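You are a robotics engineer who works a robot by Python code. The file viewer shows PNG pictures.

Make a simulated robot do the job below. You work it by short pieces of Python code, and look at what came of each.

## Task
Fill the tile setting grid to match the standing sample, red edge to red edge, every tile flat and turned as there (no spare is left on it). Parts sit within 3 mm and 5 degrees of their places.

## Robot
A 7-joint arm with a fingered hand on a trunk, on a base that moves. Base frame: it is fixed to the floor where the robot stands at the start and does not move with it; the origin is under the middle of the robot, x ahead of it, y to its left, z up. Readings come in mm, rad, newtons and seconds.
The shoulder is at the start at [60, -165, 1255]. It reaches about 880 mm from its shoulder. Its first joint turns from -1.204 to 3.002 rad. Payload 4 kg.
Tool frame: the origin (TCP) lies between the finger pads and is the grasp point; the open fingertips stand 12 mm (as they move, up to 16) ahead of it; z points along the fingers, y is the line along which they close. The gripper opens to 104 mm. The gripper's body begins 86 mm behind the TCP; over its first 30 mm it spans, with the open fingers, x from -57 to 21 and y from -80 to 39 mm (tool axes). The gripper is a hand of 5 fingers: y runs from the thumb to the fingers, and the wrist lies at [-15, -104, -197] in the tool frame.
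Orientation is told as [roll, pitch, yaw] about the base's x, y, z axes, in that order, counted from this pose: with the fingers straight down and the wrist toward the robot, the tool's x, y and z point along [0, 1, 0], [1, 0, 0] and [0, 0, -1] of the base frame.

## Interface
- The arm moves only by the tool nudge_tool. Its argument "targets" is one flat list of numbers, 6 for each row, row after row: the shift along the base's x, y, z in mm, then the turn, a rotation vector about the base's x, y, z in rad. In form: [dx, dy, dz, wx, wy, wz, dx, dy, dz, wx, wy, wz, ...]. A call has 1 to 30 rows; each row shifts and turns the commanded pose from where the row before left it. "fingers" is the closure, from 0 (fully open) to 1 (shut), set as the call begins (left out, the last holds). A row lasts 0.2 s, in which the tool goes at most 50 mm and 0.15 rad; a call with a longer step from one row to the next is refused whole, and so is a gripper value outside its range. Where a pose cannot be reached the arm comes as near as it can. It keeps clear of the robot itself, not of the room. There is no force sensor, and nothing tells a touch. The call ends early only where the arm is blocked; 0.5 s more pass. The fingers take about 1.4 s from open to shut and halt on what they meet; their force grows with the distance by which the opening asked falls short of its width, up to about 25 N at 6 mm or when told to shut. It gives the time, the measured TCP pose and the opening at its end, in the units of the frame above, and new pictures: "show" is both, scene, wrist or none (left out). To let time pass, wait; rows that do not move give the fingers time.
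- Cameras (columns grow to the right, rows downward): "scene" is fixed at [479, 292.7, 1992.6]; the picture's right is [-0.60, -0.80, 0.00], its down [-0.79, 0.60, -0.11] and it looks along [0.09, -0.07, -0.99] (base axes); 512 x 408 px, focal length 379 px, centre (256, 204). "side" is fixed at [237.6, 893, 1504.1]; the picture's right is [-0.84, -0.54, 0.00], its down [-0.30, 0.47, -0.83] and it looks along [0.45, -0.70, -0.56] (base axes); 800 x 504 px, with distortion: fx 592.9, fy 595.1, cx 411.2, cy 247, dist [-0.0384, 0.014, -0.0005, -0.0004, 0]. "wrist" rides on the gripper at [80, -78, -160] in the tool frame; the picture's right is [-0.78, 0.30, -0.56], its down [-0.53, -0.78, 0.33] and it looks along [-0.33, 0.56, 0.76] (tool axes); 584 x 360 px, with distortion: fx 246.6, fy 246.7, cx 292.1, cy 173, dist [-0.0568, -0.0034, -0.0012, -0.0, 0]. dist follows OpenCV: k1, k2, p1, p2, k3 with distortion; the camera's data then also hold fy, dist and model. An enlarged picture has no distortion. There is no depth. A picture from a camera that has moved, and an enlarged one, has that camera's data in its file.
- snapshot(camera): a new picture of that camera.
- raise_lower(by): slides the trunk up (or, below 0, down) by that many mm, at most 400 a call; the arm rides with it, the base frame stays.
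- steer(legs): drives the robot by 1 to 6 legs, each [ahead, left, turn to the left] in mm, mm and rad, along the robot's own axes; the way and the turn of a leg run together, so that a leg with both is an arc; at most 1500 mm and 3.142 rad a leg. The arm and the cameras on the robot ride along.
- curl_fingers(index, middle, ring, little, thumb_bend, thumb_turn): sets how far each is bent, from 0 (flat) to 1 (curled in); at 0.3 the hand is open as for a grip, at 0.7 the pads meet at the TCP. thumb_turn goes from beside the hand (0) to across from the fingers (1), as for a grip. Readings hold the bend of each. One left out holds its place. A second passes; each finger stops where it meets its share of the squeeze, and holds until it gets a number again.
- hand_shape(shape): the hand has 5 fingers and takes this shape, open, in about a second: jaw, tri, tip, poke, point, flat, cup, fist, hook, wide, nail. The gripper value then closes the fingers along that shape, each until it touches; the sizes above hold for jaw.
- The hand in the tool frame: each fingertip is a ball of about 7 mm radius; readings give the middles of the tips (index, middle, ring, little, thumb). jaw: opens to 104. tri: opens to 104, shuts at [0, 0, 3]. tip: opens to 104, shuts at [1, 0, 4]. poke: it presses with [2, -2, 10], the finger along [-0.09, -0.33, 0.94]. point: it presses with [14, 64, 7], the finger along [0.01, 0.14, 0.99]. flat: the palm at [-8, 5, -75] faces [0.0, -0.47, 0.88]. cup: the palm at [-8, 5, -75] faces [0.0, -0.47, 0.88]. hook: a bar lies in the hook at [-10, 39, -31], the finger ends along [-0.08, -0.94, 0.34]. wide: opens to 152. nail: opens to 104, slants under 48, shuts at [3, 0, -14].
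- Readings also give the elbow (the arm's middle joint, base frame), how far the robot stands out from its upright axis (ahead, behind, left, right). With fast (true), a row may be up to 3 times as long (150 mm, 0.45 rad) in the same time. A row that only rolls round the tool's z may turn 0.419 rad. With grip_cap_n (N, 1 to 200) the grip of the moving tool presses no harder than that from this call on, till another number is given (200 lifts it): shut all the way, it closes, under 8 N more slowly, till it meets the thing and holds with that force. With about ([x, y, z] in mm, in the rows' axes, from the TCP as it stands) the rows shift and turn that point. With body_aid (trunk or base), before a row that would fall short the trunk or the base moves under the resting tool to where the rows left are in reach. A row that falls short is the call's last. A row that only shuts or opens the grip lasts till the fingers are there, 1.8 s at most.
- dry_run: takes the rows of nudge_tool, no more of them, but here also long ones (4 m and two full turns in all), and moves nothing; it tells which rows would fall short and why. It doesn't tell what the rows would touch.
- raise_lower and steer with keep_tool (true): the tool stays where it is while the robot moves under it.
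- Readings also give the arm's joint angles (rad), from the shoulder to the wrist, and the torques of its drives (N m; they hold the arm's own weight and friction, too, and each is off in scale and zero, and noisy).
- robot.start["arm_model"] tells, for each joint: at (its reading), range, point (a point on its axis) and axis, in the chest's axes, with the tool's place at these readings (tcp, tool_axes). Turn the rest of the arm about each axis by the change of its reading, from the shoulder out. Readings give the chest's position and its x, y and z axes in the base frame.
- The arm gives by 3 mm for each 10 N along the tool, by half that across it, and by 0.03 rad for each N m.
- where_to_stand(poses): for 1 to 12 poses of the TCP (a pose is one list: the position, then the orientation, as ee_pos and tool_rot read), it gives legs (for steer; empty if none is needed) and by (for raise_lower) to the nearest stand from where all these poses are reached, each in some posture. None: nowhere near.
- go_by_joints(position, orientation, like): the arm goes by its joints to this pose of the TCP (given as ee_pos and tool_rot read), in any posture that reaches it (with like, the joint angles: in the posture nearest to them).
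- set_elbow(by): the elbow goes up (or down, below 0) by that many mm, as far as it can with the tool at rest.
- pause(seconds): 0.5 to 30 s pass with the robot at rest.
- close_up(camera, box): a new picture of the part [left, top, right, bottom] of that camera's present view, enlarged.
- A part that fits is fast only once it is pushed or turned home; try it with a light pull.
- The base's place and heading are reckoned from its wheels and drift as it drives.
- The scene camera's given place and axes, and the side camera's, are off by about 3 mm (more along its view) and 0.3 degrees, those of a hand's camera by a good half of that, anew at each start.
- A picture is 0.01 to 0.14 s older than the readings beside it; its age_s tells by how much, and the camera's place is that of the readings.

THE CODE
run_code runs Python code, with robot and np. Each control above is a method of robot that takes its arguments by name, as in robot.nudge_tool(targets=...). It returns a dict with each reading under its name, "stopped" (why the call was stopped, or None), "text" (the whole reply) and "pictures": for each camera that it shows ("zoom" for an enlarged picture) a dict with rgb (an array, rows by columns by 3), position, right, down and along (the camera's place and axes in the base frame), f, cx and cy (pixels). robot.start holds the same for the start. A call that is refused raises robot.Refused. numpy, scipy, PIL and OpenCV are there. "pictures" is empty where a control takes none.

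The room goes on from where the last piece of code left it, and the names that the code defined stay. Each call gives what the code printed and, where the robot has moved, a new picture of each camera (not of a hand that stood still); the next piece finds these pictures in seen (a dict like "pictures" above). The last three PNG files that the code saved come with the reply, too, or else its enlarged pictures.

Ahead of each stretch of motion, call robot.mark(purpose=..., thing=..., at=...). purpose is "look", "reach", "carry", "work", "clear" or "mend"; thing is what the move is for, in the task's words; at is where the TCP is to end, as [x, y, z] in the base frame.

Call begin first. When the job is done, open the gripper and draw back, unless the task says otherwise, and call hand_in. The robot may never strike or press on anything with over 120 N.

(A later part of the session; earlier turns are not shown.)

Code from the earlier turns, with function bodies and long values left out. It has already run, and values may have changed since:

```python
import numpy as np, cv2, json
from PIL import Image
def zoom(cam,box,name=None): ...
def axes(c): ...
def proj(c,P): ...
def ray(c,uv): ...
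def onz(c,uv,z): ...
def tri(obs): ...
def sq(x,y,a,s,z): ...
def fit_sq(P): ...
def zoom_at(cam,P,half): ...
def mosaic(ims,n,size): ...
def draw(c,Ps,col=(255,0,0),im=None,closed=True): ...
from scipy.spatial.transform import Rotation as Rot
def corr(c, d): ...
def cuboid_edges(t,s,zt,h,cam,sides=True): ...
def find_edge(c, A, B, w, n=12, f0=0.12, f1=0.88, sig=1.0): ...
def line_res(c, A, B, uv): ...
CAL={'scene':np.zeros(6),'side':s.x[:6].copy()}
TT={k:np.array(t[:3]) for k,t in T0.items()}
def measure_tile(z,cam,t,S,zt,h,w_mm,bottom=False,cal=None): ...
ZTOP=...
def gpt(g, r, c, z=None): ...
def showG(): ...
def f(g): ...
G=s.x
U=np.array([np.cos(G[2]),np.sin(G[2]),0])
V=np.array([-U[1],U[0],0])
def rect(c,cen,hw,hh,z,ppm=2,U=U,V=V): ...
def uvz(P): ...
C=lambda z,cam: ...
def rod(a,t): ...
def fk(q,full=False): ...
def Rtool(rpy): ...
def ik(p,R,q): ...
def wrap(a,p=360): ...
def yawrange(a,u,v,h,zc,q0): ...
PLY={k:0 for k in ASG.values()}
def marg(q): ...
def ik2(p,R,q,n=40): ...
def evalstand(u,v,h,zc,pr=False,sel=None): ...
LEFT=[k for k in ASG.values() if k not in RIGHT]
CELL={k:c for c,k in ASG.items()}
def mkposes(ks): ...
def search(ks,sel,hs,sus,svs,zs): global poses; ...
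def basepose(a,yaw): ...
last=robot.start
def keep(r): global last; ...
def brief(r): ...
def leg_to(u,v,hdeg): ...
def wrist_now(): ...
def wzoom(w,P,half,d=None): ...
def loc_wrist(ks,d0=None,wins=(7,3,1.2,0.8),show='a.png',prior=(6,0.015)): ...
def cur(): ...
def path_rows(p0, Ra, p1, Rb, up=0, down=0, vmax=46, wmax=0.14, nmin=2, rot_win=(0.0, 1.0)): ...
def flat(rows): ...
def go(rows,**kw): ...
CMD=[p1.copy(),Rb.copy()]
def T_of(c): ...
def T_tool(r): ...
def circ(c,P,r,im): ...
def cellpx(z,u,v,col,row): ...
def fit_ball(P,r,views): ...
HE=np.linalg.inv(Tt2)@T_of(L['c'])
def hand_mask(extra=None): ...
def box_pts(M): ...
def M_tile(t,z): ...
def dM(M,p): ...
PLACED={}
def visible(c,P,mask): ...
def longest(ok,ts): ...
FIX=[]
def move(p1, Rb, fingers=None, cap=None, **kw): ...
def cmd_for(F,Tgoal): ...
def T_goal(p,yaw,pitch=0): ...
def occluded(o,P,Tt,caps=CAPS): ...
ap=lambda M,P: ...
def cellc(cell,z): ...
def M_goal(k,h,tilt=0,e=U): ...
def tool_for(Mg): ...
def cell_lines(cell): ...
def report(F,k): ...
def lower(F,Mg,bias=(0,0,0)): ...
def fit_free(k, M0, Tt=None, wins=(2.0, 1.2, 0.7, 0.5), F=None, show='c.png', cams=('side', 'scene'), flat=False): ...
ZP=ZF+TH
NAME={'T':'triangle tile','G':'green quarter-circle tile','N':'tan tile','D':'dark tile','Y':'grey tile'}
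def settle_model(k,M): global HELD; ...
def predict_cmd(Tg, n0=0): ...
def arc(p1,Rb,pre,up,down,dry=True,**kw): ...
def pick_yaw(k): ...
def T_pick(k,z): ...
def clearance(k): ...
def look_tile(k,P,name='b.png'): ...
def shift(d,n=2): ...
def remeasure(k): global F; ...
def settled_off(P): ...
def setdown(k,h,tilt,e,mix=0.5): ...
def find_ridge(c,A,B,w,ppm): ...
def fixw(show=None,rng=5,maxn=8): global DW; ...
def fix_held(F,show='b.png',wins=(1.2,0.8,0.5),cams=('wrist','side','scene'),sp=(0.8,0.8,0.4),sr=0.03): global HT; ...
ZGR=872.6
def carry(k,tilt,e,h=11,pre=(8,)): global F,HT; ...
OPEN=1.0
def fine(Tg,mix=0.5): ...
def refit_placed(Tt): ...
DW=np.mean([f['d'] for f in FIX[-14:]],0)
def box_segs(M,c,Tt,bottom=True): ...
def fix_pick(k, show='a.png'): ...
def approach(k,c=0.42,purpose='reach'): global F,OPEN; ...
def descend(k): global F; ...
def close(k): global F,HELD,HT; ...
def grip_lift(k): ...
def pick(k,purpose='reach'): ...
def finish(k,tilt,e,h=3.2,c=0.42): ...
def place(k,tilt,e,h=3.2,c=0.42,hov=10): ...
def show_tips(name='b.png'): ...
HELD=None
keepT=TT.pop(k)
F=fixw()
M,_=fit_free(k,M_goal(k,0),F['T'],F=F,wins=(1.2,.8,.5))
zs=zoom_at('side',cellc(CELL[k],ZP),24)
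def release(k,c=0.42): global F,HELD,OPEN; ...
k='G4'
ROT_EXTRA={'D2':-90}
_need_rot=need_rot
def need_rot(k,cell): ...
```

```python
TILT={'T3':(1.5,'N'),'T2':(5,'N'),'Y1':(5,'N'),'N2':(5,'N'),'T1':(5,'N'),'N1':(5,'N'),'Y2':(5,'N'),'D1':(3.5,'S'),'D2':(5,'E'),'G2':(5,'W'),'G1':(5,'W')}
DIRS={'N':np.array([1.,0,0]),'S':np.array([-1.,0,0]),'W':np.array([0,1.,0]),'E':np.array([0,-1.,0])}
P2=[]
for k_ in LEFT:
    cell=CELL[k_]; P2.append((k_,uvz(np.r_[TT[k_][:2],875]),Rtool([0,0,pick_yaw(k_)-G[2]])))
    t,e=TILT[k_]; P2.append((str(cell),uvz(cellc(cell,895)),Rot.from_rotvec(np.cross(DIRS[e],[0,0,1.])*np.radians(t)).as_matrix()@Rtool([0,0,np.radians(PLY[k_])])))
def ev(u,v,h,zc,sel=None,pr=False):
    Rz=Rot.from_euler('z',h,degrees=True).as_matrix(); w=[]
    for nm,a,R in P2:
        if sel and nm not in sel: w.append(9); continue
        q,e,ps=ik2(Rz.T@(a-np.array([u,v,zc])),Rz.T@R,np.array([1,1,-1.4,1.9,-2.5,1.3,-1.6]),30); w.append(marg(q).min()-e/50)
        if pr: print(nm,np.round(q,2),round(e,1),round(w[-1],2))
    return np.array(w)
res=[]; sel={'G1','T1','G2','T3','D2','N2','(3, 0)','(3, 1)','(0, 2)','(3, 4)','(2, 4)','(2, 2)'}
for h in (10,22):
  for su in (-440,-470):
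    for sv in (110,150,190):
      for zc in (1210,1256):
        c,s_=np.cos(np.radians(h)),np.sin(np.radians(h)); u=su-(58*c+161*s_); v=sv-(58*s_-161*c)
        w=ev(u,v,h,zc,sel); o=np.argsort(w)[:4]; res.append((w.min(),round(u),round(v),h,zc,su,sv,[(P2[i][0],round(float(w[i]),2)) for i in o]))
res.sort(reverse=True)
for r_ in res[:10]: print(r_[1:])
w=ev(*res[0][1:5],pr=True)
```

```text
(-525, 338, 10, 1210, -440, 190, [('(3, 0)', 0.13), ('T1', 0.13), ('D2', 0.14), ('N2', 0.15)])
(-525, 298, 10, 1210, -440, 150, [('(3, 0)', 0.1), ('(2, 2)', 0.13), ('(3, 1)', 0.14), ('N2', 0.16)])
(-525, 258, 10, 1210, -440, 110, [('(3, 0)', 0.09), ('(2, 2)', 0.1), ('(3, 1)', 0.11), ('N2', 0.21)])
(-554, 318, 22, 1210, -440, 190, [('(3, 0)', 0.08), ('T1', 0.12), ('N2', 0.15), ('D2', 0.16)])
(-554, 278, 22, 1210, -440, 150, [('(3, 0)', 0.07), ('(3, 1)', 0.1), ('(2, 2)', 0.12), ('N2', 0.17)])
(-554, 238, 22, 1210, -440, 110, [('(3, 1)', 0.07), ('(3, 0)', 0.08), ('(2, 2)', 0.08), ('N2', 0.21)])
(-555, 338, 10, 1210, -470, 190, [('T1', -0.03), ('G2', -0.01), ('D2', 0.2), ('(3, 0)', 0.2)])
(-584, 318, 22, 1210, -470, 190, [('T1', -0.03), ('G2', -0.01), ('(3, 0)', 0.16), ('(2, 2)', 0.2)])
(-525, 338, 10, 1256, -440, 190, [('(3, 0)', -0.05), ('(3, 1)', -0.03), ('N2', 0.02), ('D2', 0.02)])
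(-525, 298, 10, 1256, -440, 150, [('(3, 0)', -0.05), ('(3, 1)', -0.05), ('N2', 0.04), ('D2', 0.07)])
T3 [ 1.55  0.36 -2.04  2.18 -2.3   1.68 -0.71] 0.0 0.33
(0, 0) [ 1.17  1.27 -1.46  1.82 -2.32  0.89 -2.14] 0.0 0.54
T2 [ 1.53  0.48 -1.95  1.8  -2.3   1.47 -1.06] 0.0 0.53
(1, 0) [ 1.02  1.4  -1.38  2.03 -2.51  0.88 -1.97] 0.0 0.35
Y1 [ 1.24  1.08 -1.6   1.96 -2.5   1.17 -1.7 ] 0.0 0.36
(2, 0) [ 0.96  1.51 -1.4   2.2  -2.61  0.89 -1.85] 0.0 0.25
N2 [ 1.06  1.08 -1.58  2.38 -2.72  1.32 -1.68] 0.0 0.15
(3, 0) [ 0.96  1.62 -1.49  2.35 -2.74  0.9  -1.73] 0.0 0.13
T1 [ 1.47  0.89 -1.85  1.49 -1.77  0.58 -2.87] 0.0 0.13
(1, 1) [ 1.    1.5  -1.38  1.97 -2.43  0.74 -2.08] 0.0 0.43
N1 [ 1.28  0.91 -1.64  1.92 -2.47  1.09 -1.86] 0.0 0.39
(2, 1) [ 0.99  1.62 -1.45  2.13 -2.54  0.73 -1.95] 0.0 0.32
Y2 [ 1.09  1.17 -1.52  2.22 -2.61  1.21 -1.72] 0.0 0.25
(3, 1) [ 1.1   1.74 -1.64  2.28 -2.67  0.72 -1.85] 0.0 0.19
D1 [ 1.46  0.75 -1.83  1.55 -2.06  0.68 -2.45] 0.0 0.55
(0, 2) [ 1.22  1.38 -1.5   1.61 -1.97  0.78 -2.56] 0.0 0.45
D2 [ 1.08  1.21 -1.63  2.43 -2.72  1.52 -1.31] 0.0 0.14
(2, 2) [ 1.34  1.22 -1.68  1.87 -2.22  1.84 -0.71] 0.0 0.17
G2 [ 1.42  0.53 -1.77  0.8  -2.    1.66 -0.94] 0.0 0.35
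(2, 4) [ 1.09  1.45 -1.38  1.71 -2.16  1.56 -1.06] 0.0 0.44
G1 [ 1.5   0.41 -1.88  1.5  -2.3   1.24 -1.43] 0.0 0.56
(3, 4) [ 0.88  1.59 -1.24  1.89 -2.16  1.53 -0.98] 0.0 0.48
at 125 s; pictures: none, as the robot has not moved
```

```python
print(np.round(np.sort(ev(-540,285,12,1205))[:4],2))
robot.mark(purpose='clear',thing='green quarter-circle tile',at=[float(x) for x in CMD[0]+[0,0,60]])
Rl=Rtool([0,0,G[2]]); rows=np.vstack([[0,0,10,0,0,0],path_rows(CMD[0]+[0,0,10],CMD[1],CMD[0]+[0,0,60],Rl,vmax=25)]); go(rows); CMD[0]=CMD[0]+[0,0,60]; CMD[1]=Rl
robot.mark(purpose='reach',thing='dark tile',at=[float(TT['D2'][0]),float(TT['D2'][1]),872.])
r=keep(robot.raise_lower(by=-50,keep_tool=True)); brief(r); print(r['chest position'])
assert r['ee_pos'][2]>925
leg=leg_to(-540,285,12); print(leg)
r=keep(robot.steer(legs=[leg])); print(r['text'])
```

```text
[0.12 0.14 0.16 0.2 ]
t 125.7 stop None pos [615.5, 97.3, 950.4] rot [0.002, 0.0, -0.207] w 60.7 q [ 1.09  1.02 -1.4   2.22 -2.56  1.53 -1.55]
t 127.1 stop None pos [616.1, 97.6, 950.8] rot [0.001, -0.001, -0.209] w 60.7 q [ 1.2   1.03 -1.35  2.27 -2.43  1.61 -1.59]
[119.4, 195.8, 1204.8]
[148.2175624527781, 306.2304981582327, -0.17141670604754958]
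time: 129.1
ee_pos: [718.7, 325.6, 951.3]
tool_rot: [0.002, 0.0, -0.381]
width: 60.7
shape: tri
bend: [0.46, 0.47, 0.95, 0.96, 0.47, 0.99]
fingertips: [[9.4, 37.4, 4.0], [-7.4, 37.1, 4.6], [-25.2, -7.2, -56.2], [-36.2, -7.9, -62.3], [0.4, -38.0, 3.2]]
joint angles: [1.203, 1.044, -1.354, 2.271, -2.428, 1.602, -1.588]
joint torques: [8.78, 3.42, 5.78, 0.87, -0.82, -0.09, -0.04]
elbow: [475.1, 59.8, 1142.4]
trunk travel left (down, up): [-700.0, 210.0]
robot x, y, heading: [241.4, 513.8, -0.009]
stands out: [541.0, 240.0, 240.0, 517.0]
chest position: [248.2, 510.8, 1204.3]
chest axes: [[1.0, -0.0065, -0.0035], [0.0065, 1.0, 0.0005], [0.0035, -0.0006, 1.0]]
at 129 s; pictures: scene, wrist, side
```

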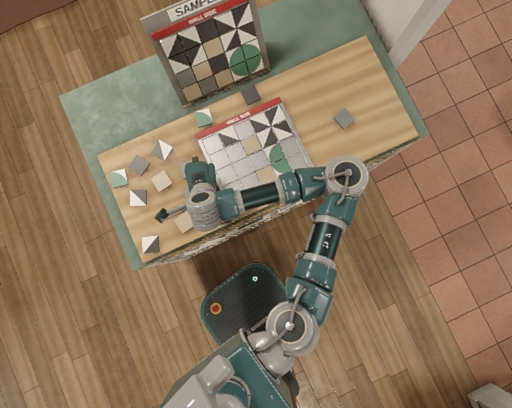

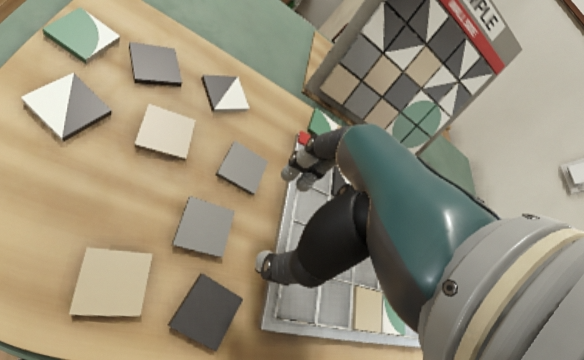

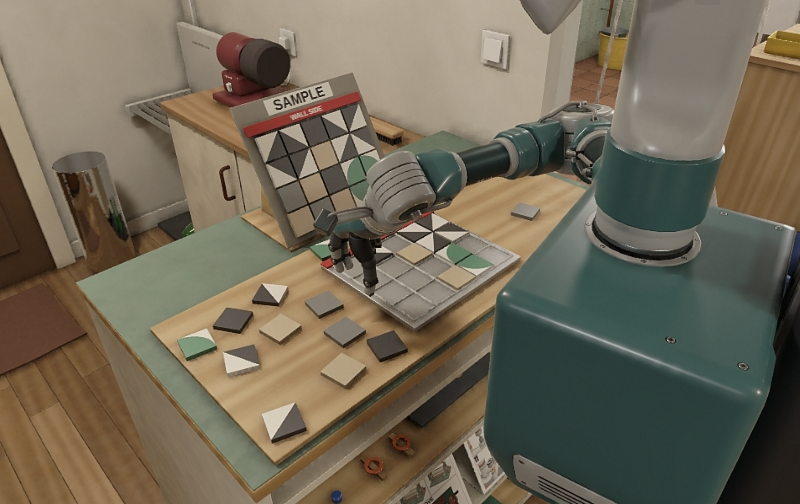

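```python
CMD[0],CMD[1]=cur(); FIX0=len(FIX); DW_old=DW.copy()
L=loc_wrist(['G1','D1','T1','T2','N1','Y1','Y2','N2','D2'],d0=DW,wins=(6,3,1.2,.8),show=None); DW=L['d'].copy()
F=fixw(show='a.png'); refit_placed(F['T']); SETTLED=[FIX[-1]]; print(DW,DW_old)
print(np.degrees(Rot.from_matrix(F['T'][:3,:3]@CMD[1].T).as_rotvec()))
ORDER=['D2','Y1','T1','N1','Y2','T3','T2','N2','D1','G1','G2']
HT0=np.linalg.inv(HE)@np.array([[0,1,0,0],[1,0,0,-1.2],[0,0,-1,4.8],[0,0,0,1.]])
for j in ORDER:
    pa,Ra=predict_cmd(T_pick(j,873)); t,e=TILT[j]; ev_=DIRS[e][0]*U+DIRS[e][1]*V
    Tg=np.eye(4); Tg[:3,:3]=Rot.from_rotvec(np.cross(ev_,[0,0,1.])*np.radians(t)).as_matrix()@Rtool([0,0,G[2]+np.radians(PLY[j])]); Tg[:3,3]=cellc(CELL[j],890)
    pb,Rb=predict_cmd(Tg)
    tg=np.r_[pa-CMD[0],Rot.from_matrix(Ra@CMD[1].T).as_rotvec(),pb-pa,Rot.from_matrix(Rb@Ra.T).as_rotvec()]
    print(j,round(np.degrees(pick_yaw(j)-G[2])),robot.dry_run(targets=flat(tg))['text'].split('\n')[0],clearance(j))
```

```text
loc n 30 med 0.044 p85 0.108 d [ 1.10894e+01  9.75570e+00  1.12670e+00 -2.50000e-03 -0.00000e+00
  1.70000e-03] sd [0.2213 0.2706 0.1455 0.0008 0.0009 0.0005]
fix 8 tiles 27 edges 7 ribs; med 0.05 p85 0.12 TCP [712.98 313.93 951.6 ] sd [0.08 0.08 0.11] W-cmd [ -5.7 -11.7   0.3]
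G4 free n {'side': 8, 'scene': 4} med 0.03 p85 0.28
  check G4 top -1.2 tilt 0.2
G4 free n {'side': 8, 'scene': 4} med 0.06 p85 0.35
  seated G4 -0.15 0.45 0.17
[ 1.10692532e+01  9.65048474e+00  1.04241509e+00 -2.74361723e-03
  2.55980678e-04  1.52190555e-03] [ 5.20405333e+00  3.50039989e+00 -9.30965733e-01 -1.69695564e-03
  1.18752038e-03 -1.21531114e-03]
[-0.0590833   0.1754133  -0.02051933]
D2 -17 every row is in reach [('fingers', 2.9, 'Y2'), ('thumb', 41.2, 'N2')]
Y1 -7 every row is in reach [('fingers', 34.7, 'T1'), ('thumb', 7.7, 'Y2')]
T1 36 every row is in reach [('fingers', 33.5, 'D1'), ('thumb', 21.7, 'Y1')]
N1 9 every row is in reach [('fingers', 13.6, 'D1'), ('thumb', 35.4, 'Y2')]
Y2 2 every row is in reach [('fingers', 8.8, 'Y1'), ('thumb', 2.5, 'D2')]
T3 -19 every row is in reach [('fingers', 64.1, 'N2'), ('thumb', 106.5, 'N2')]
T2 -23 every row is in reach [('fingers', 15.9, 'G1'), ('thumb', 72.6, 'T3')]
N2 10 every row is in reach [('fingers', 23.9, 'Y2'), ('thumb', 39.5, 'D2')]
D1 32 every row is in reach [('fingers', 17.4, 'G1'), ('thumb', 11.3, 'N1')]
G1 -11 every row is in reach [('fingers', 22.0, 'D1'), ('thumb', 20.7, 'T2')]
G2 -98 every row is in reach [('fingers', 19.8, 'grid'), ('thumb', 37.8, 'grid')]
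at 129 s; pictures: scene, wrist, side, a.png
```

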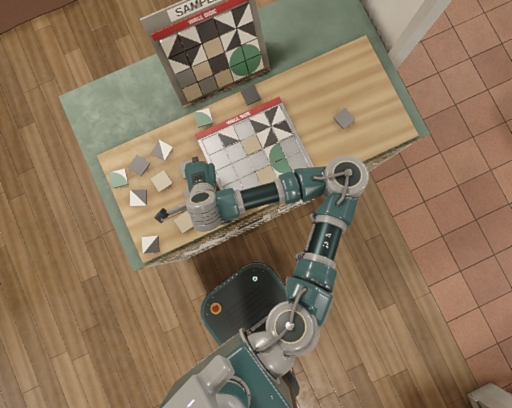

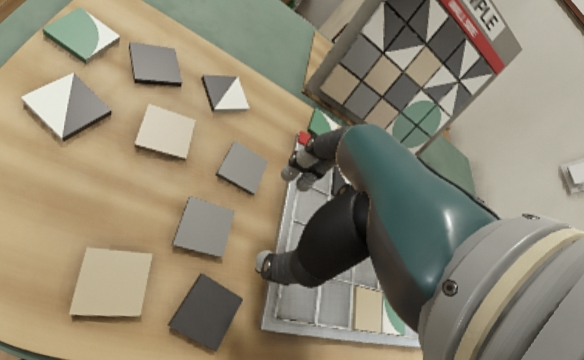

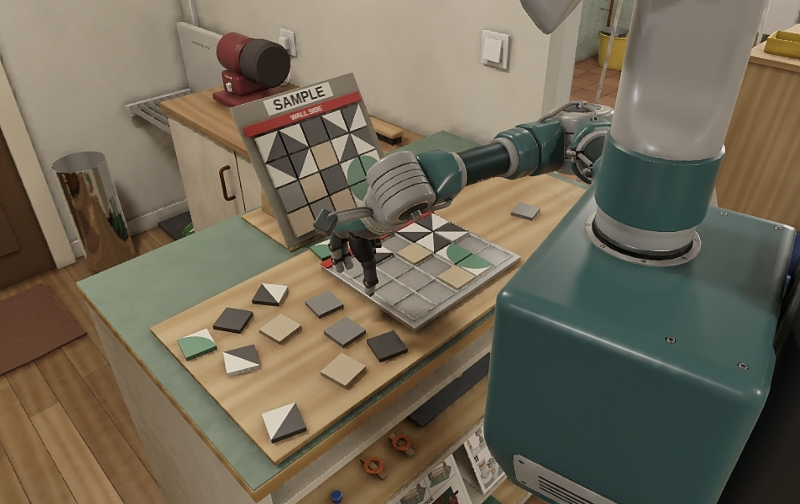

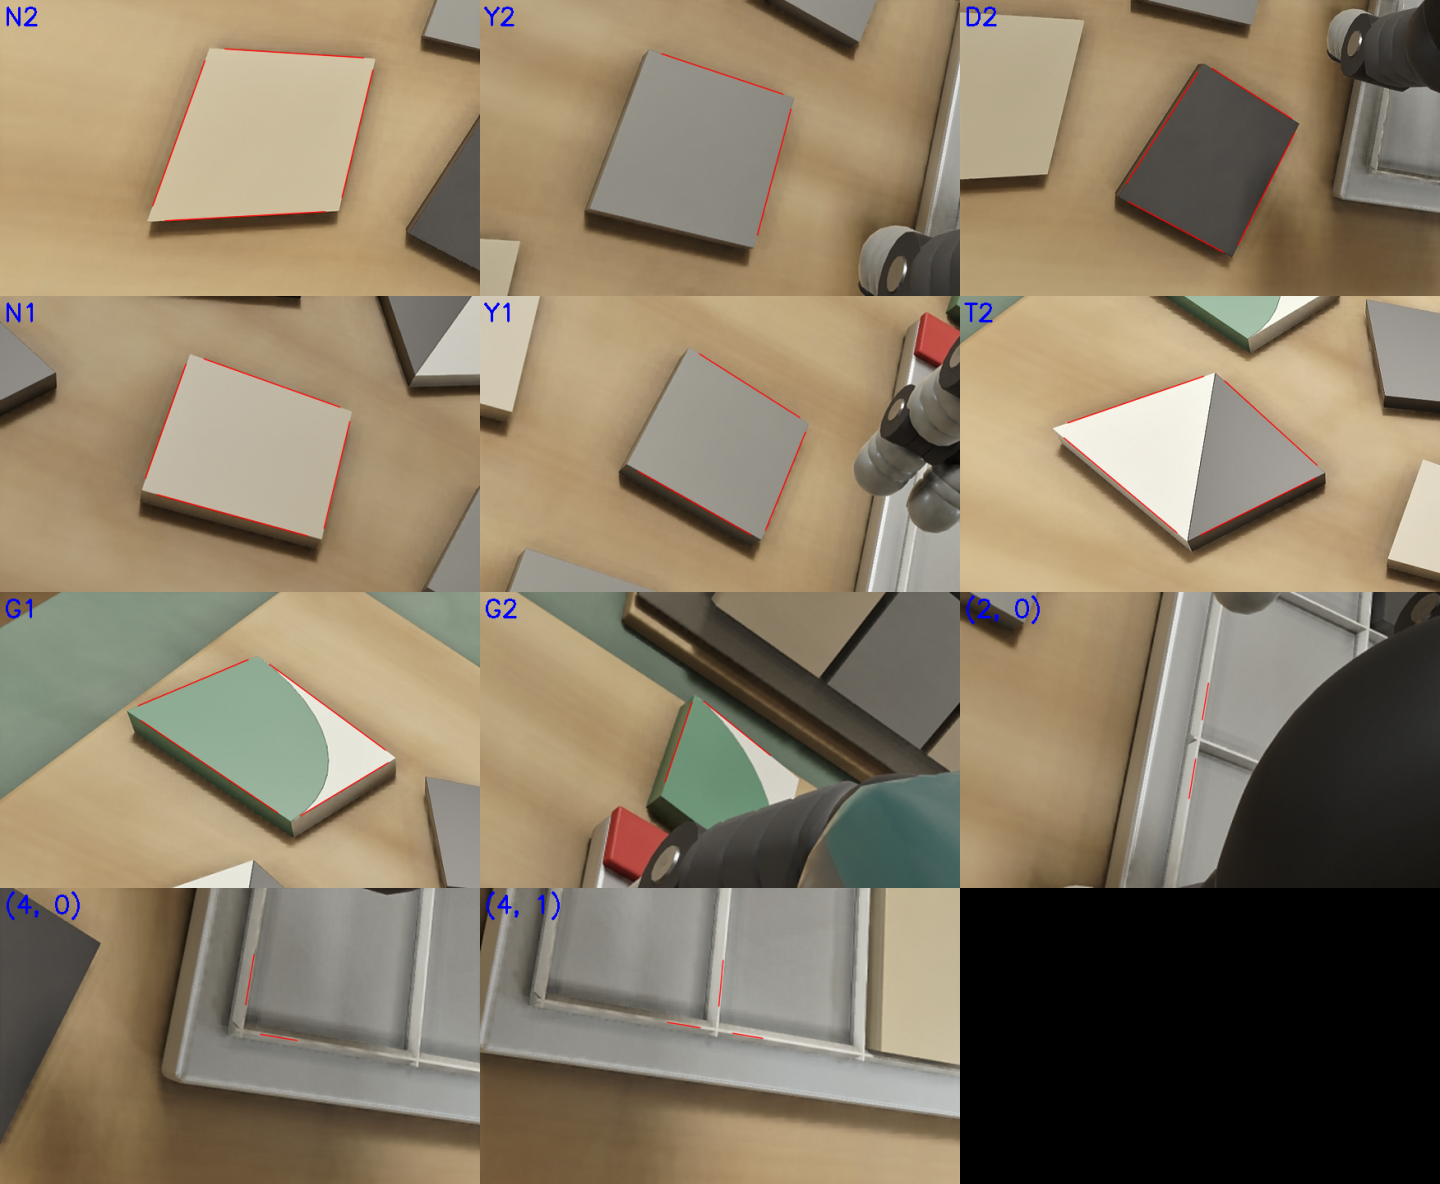

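```python
def init_d(w):
    d=DW.copy(); T1=T_of(corr(w,d))@np.linalg.inv(HE); d[:3]+=axes(w)@(CMD[0]+settled_off(CMD[0])-T1[:3,3]); return d
_fixw,_fix_pick=fixw,fix_pick
def fixw(**kw):
    global DW
    DW=init_d(wrist_now()[0]); kw.setdefault('rng',4); return _fixw(**kw)
def fix_pick(k,**kw):
    global DW
    DW=init_d(wrist_now()[0]); return _fix_pick(k,**kw)
def arc(p1,Rb,pre,up,down,dry=True,**kw):
    p0=CMD[0]+[0,0,sum(pre)]; rows=np.array([[0,0,z,0,0,0.] for z in pre]+list(path_rows(p0,CMD[1],p1,Rb,up=up,down=down,rot_win=(0.04,0.92))))
    if dry:
        t=robot.dry_run(targets=flat(rows))['text']
        if not t.startswith('every row'): print(t); raise RuntimeError('not in reach')
    r=go(rows,**kw); CMD[0]=np.array(p1,float); CMD[1]=Rb.copy(); return r
GOFF={'D2':(-1.5,-0.8),'T3':(0,1.0)}
def T_pick(k,z):
    Tg=T_goal(np.r_[TT[k][:2],z],pick_yaw(k)); ox,oy=GOFF.get(k,(0,0)); Tg[:3,3]+=Tg[:3,1]*(0.8+oy)+Tg[:3,0]*ox; return Tg
def approach(k,c=0.42,purpose='reach'):
    global F,OPEN
    robot.mark(purpose=purpose,thing=NAME[k[0]],at=[float(x) for x in predict_cmd(T_pick(k,ZGR))[0]])
    p1,Rb=predict_cmd(T_pick(k,888)); kw={'fingers':c} if c!=OPEN else {}; OPEN=c
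    hi=CMD[0][2]>920; arc(p1,Rb,[] if hi else [10],0 if hi else 35,45,**kw)
    F=fix_pick(k,show=None); refit_placed(F['T']); e=np.linalg.inv(F['T'])@np.r_[TT[k][:2],ZTOP,1]; print('  tile in tool at hover',np.round(e[:3],1))
def pick(k,purpose='reach',c=0.42):
    approach(k,c=c,purpose=purpose); e=descend(k); ox,oy=GOFF.get(k,(0,0))
    assert abs(e[0]+ox)<3 and abs(e[1]+0.8+oy)<2.5 and 3<e[2]<6.5, e
    grip_lift(k)
k='D2'; print(clearance(k)); approach(k,c=0.455); print(last['fingertips'])
```

```text
[('fingers', 4.5, 'Y2'), ('thumb', 42.8, 'N2')]
t 130.3 stop None pos [641.9, 353.4, 884.5] rot [0.002, -0.006, -0.506] w 56.3 q [ 1.02  0.96 -1.49  2.42 -2.68  1.79 -1.26]
fix on tile 9 edges; med 0.05 p85 0.16 TCP [637.72 342.48 886.83] W-cmd [-5.7 -9.7 -0.9]
  tile in tool at hover [-0.3  0.9 18.5]
[[8.9, 35.6, 4.2], [-8.9, 34.4, 4.2], [-25.2, -7.2, -56.2], [-36.2, -7.9, -62.3], [-0.7, -36.4, 2.7]]
at 130 s; pictures: scene, wrist, side, 857_zoom.png
```

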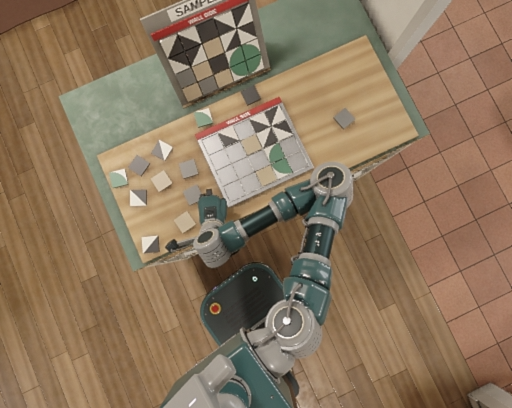

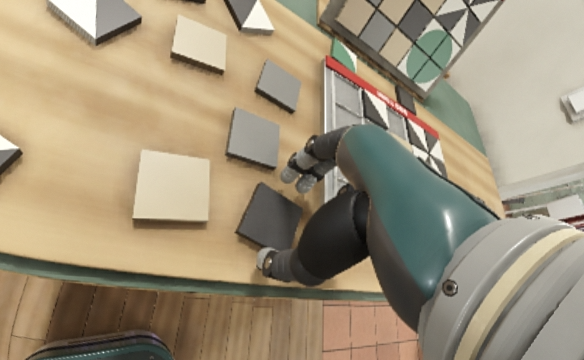

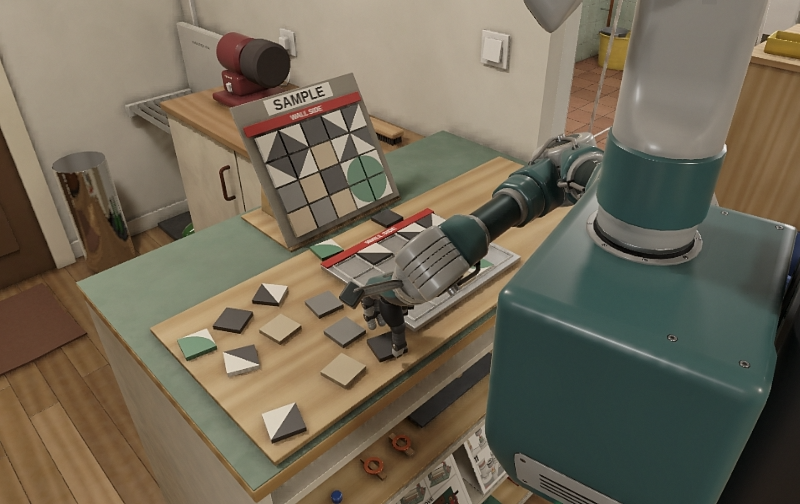

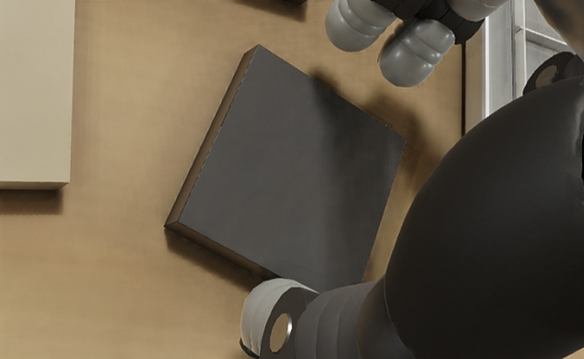

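```python
SETTLED=[FIX[-1]]; F=fixw(); SETTLED=[dict(FIX[-1],T=dM(FIX[-1]['T'],np.array([0,0,.6,0,0,0])))]; FIX0=len(FIX)-1
e=descend(k); assert abs(e[0]-1.5)<3 and abs(e[1])<2.5 and 3<e[2]<6.5
grip_lift(k)
o=carry(k,5,-V,h=10)
```

```text
fix 8 tiles 25 edges 3 ribs; med 0.04 p85 0.11 TCP [637.91 342.08 885.94] sd [0.07 0.09 0.21] W-cmd [ -5.5 -10.1  -1.8]
  down by [ -0.23  -1.59 -13.94]
t 131.5 stop None pos [644.5, 349.8, 873.0] rot [0.002, -0.006, -0.506] w 56.3 q [ 1.    0.96 -1.51  2.4  -2.71  1.76 -1.26]
fix on tile 11 edges; med 0.04 p85 0.18 TCP [638.69 339.09 873.6 ] W-cmd [ -4.5 -11.5  -0.2]
  tile in tool at grasp [ 2.24 -1.54  5.31]
t 131.8 stop None pos [644.4, 349.9, 873.0] rot [0.002, -0.006, -0.506] w 56.3 q [ 1.    0.96 -1.51  2.4  -2.71  1.76 -1.26]
fix on tile 11 edges; med 0.03 p85 0.13 TCP [638.15 339.24 873.16] W-cmd [ -5.1 -11.3   0.5]
t 133.3 stop None pos [644.5, 350.0, 873.1] rot [0.002, -0.006, -0.506] w 43.8 q [ 1.    0.96 -1.51  2.4  -2.71  1.76 -1.26]
  tips [[8.3, 28.8, 3.9], [-9.1, 29.8, 3.5], [1.0, -31.0, 2.9]]
t 134.3 stop None pos [644.0, 350.9, 889.1] rot [0.002, -0.006, -0.506] w 43.6 q [ 1.03  0.96 -1.48  2.42 -2.66  1.78 -1.27]
t 137.6 stop None pos [680.8, 144.1, 896.5] rot [-0.004, -0.086, -1.782] w 44.0 q [ 1.55  1.08 -1.91  1.92 -2.05  1.89 -0.5 ]
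fix 8 tiles 25 edges 15 ribs; med 0.07 p85 0.28 TCP [674.66 133.76 898.78] sd [0.07 0.05 0.16] W-cmd [ -5.2 -11.6   0.6]
held n [9, 9, 0] med 0.05 p85 0.13 shift [0.   0.06 0.29] [-0.9  1.3  0.1] cam [ 0.03 -0.16 -0.09] | in tool [ 2.37 -1.02  4.97] [ 1.1 -1. ] -0.2
  vs cell {'du': -0.21, 'dv': -0.64, 'h': 13.6, 'upN': -1.3, 'upW': -5.75, 'yaw': 0.01}
at 138 s; pictures: scene, wrist, side, a.png, b.png
```

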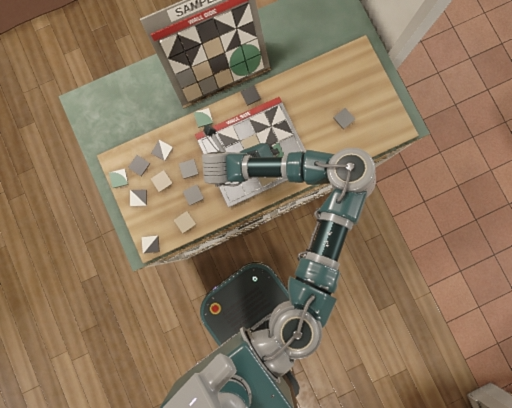

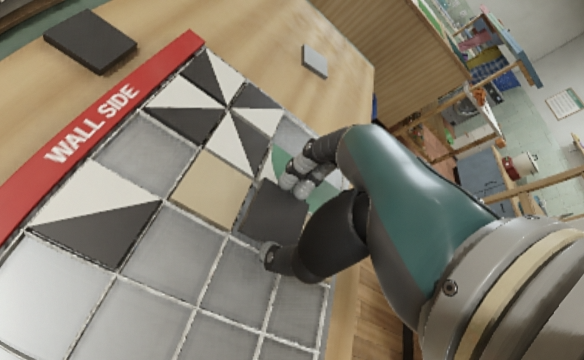

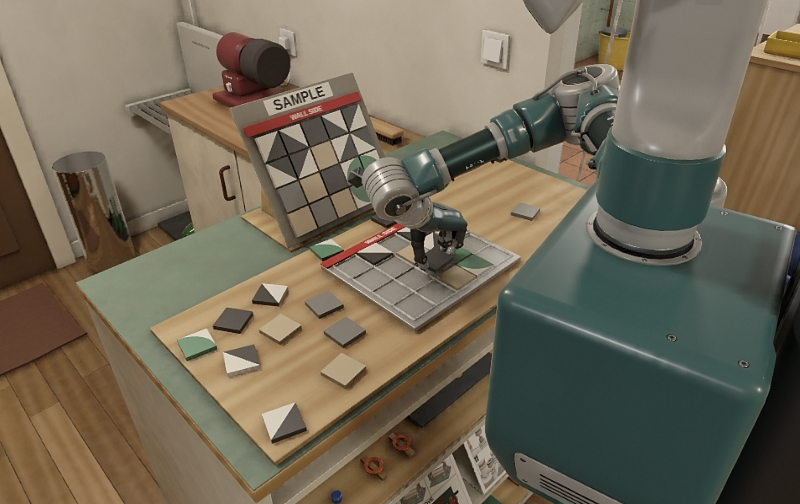

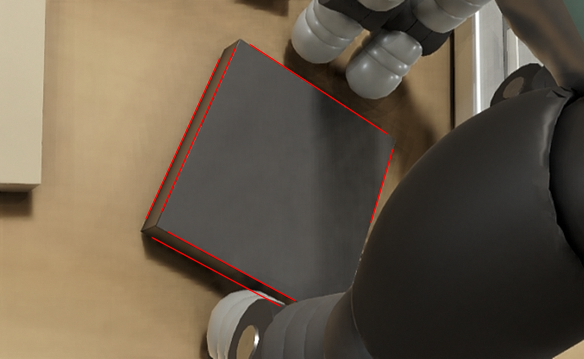

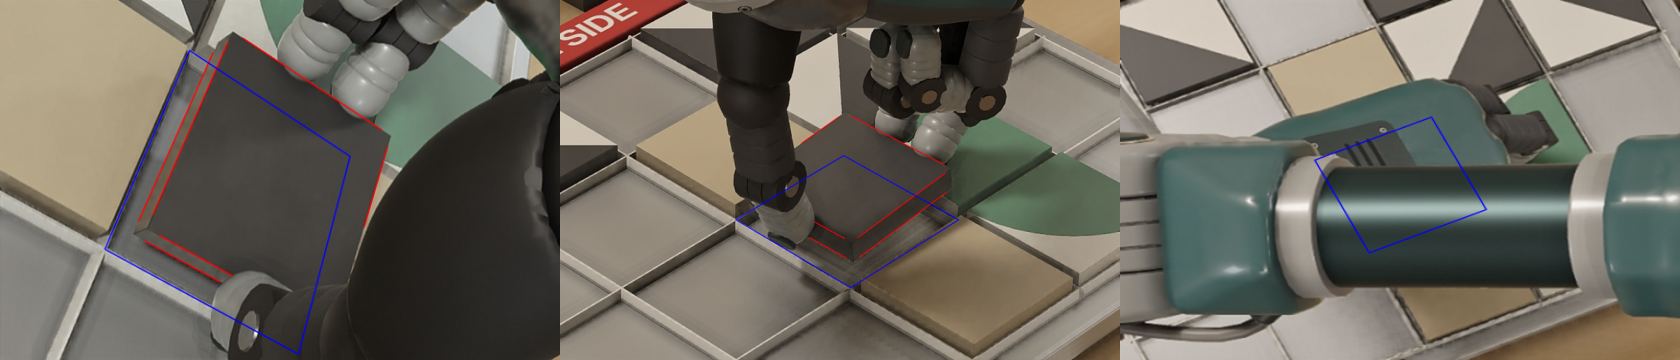

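```python
def fine(Tg,mix=0.5):
    p1,Rb=cmd_for(F,Tg); p1=p1-np.array([0.5,0,0.6]); p1=(1-mix)*p1+mix*(Tg[:3,3]-settled_off(Tg[:3,3]))
    d=p1-CMD[0]; rv=Rot.from_matrix(Rb@CMD[1].T).as_rotvec()*0.6; print('  down by',np.round(d,2))
    go([np.r_[d[:2]*a,d[2]*b,rv*a] for a,b in ((.7,.3),(.3,.45),(0,.25))]); CMD[0]=p1; CMD[1]=Rot.from_rotvec(rv).as_matrix()@CMD[1]
SETTLED=SETTLED[1:]
finish(k,5,-V)
```

```text
down by [-0.26  0.34 -8.49]
t 138.4 stop None pos [679.9, 145.8, 888.9] rot [0.006, -0.082, -1.783] w 44.0 q [ 1.53  1.08 -1.91  1.92 -2.07  1.87 -0.48]
fix 8 tiles 28 edges 15 ribs; med 0.07 p85 0.28 TCP [674.32 134.77 889.92] sd [0.06 0.05 0.17] W-cmd [ -5.3 -10.9   0.2]
held n [9, 9, 0] med 0.05 p85 0.19 shift [-0.09  0.06  0.09] [-0.2 -0.   0.4] cam [-0.02 -0.4  -0.25] | in tool [ 2.27 -1.05  4.88] [ 1.  -1.2] -0.6
  vs cell {'du': -0.69, 'dv': 0.35, 'h': 5.08, 'upN': -0.69, 'upW': -5.67, 'yaw': 0.45}
t 139.9 stop None pos [679.9, 145.7, 888.8] rot [0.006, -0.082, -1.783] w 60.5 q [ 1.53  1.08 -1.91  1.92 -2.07  1.87 -0.48]
fix 8 tiles 28 edges 15 ribs; med 0.06 p85 0.26 TCP [674.43 134.52 889.41] sd [0.05 0.05 0.15] W-cmd [ -5.2 -11.1  -0.3]
D2 free n {'side': 6, 'scene': 0, 'wrist': 7} med 0.04 p85 0.18
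  vs cell {'du': 0.23, 'dv': 0.14, 'h': -0.3, 'upN': 0.01, 'upW': -0.02, 'yaw': 0.04}
  SEATED
at 140 s; pictures: scene, wrist, side, b.png, c.png
```

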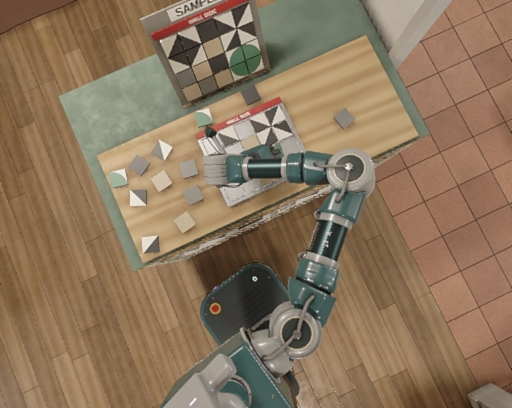

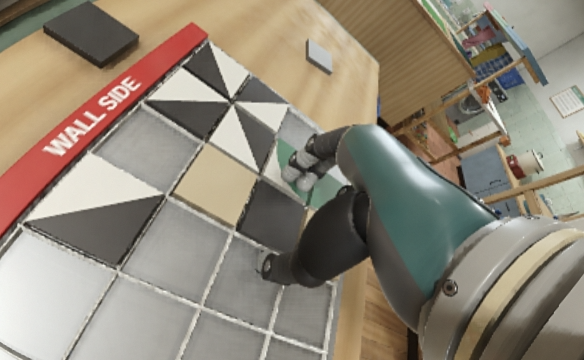

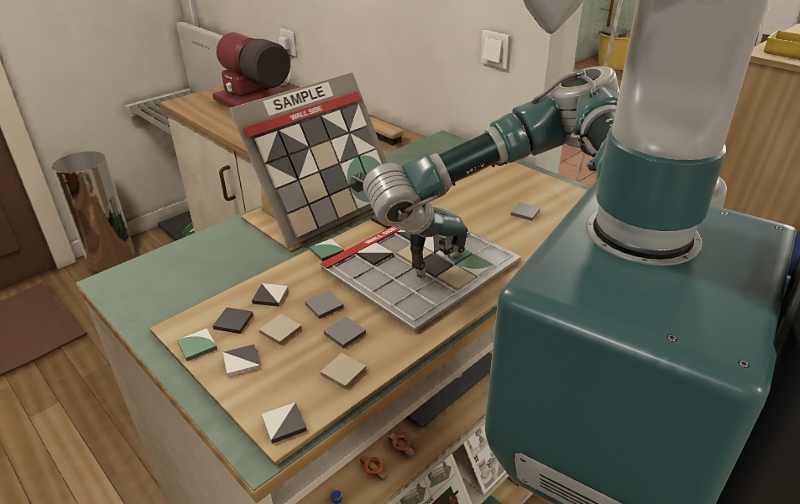

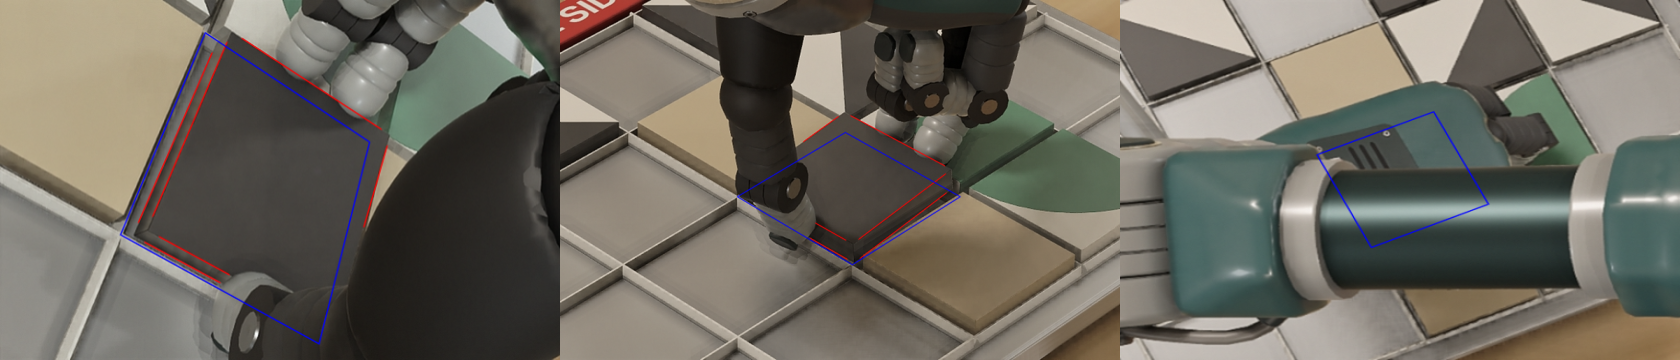

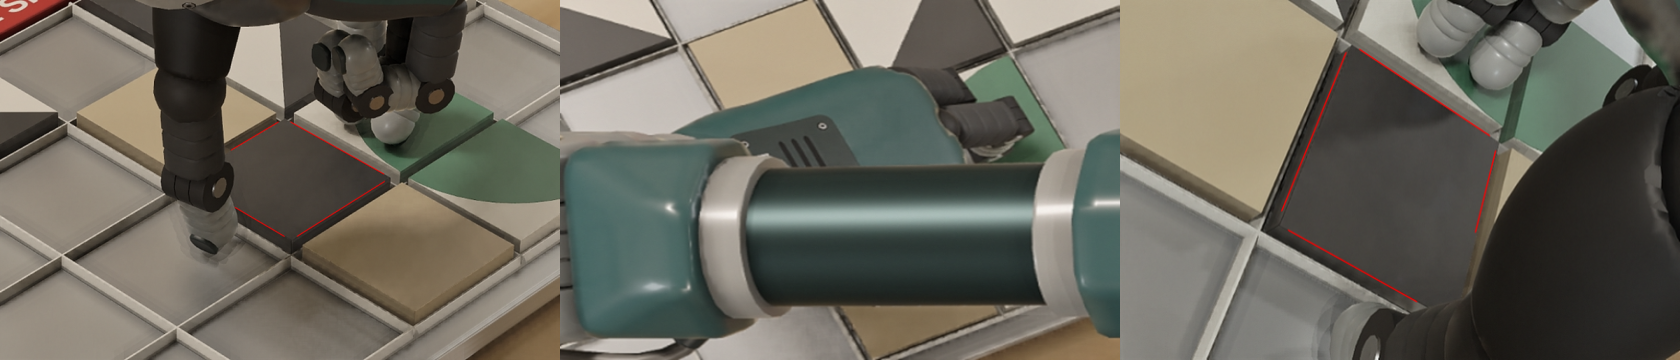

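```python
k='G2'; pick(k); place(k,5,V)
```

```text
t 142.2 stop None pos [893.3, 196.3, 887.0] rot [-0.002, -0.004, -1.922] w 60.5 q [ 1.48  0.44 -1.85  0.81 -1.9   1.72 -0.84]
fix on tile 9 edges; med 0.02 p85 0.04 TCP [888.45 182.53 888.15] W-cmd [ -3.7 -14.4   0.4]
D2 free n {'side': 8, 'scene': 2} med 0.03 p85 0.12
  check D2 top 2.16 tilt 0.2
D2 free n {'side': 8, 'scene': 6} med 0.05 p85 0.45
  seated D2 -0.1 0.44 0.22
  tile in tool at hover [-2.5 -3.3 19.9]
  down by [ -1.     1.55 -15.93]
t 143.7 stop None pos [892.1, 196.5, 871.9] rot [-0.001, -0.002, -1.922] w 60.6 q [ 1.45  0.43 -1.85  0.79 -1.9   1.7  -0.83]
fix on tile 11 edges; med 0.04 p85 0.12 TCP [887.46 186.   872.34] W-cmd [ -3.7 -12.5   0.5]
  tile in tool at grasp [-0.39 -0.39  4.05]
t 144.8 stop None pos [891.6, 196.6, 872.3] rot [0.002, -0.004, -1.923] w 44.4 q [ 1.45  0.43 -1.85  0.79 -1.9   1.7  -0.83]
  tips [[8.9, 26.7, 4.0], [-8.9, 25.6, 3.5], [-0.3, -33.8, 2.9]]
t 145.9 stop None pos [890.7, 197.7, 887.5] rot [0.0, -0.003, -1.923] w 43.4 q [ 1.48  0.45 -1.85  0.83 -1.9   1.73 -0.82]
t 149.1 stop None pos [661.9, 43.0, 894.9] rot [0.001, 0.086, -1.788] w 41.7 q [ 1.57  1.38 -1.89  1.85 -2.09  1.64 -0.83]
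fix 8 tiles 24 edges 0 ribs; med 0.07 p85 0.44 TCP [655.55  32.44 896.2 ] sd [0.09 0.06 0.11] W-cmd [-4.7 -9.5 -0.2]
held n [8, 8, 0] med 0.05 p85 0.16 shift [ 1.23  1.96 -0.08] [-0.8  1.3  0.3] cam [0.05 0.04 0.02] | in tool [ 0.39 -2.56  4.72] [ 1.1 -1.1] -0.3
  vs cell {'du': 0.61, 'dv': 3.94, 'h': 11.42, 'upN': -1.17, 'upW': 4.0, 'yaw': 0.11}
  down by [-1.75 -3.02 -6.93]
t 149.9 stop None pos [658.0, 39.2, 888.7] rot [0.012, 0.09, -1.783] w 41.7 q [ 1.56  1.39 -1.9   1.85 -2.1   1.61 -0.83]
fix 8 tiles 24 edges 0 ribs; med 0.07 p85 0.44 TCP [653.22  28.6  890.25] sd [0.07 0.06 0.11] W-cmd [ -5.3 -10.3   0.7]
held n [9, 7, 0] med 0.05 p85 0.14 shift [-0.01 -0.    0.05] [-0.   0.3 -0. ] cam [ 0.02 -0.11 -0.06] | in tool [ 0.39 -2.56  4.67] [ 1.4 -1.2] -0.2
  vs cell {'du': -0.74, 'dv': -0.28, 'h': 5.65, 'upN': -0.92, 'upW': 4.2, 'yaw': 0.09}
t 151.4 stop None pos [659.0, 38.4, 887.5] rot [0.012, 0.09, -1.783] w 59.9 q [ 1.56  1.39 -1.9   1.84 -2.1   1.61 -0.83]
fix 8 tiles 24 edges 0 ribs; med 0.07 p85 0.46 TCP [653.36  28.21 888.58] sd [0.08 0.06 0.12] W-cmd [ -5.1 -10.7  -0.9]
G2 free n {'side': 6, 'scene': 0, 'wrist': 6} med 0.03 p85 0.08
  vs cell {'du': -0.01, 'dv': 0.0, 'h': -0.13, 'upN': 0.04, 'upW': -0.17, 'yaw': -0.45}
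  SEATED
at 151 s; pictures: scene, wrist, side, a.png, b.png, c.png
```

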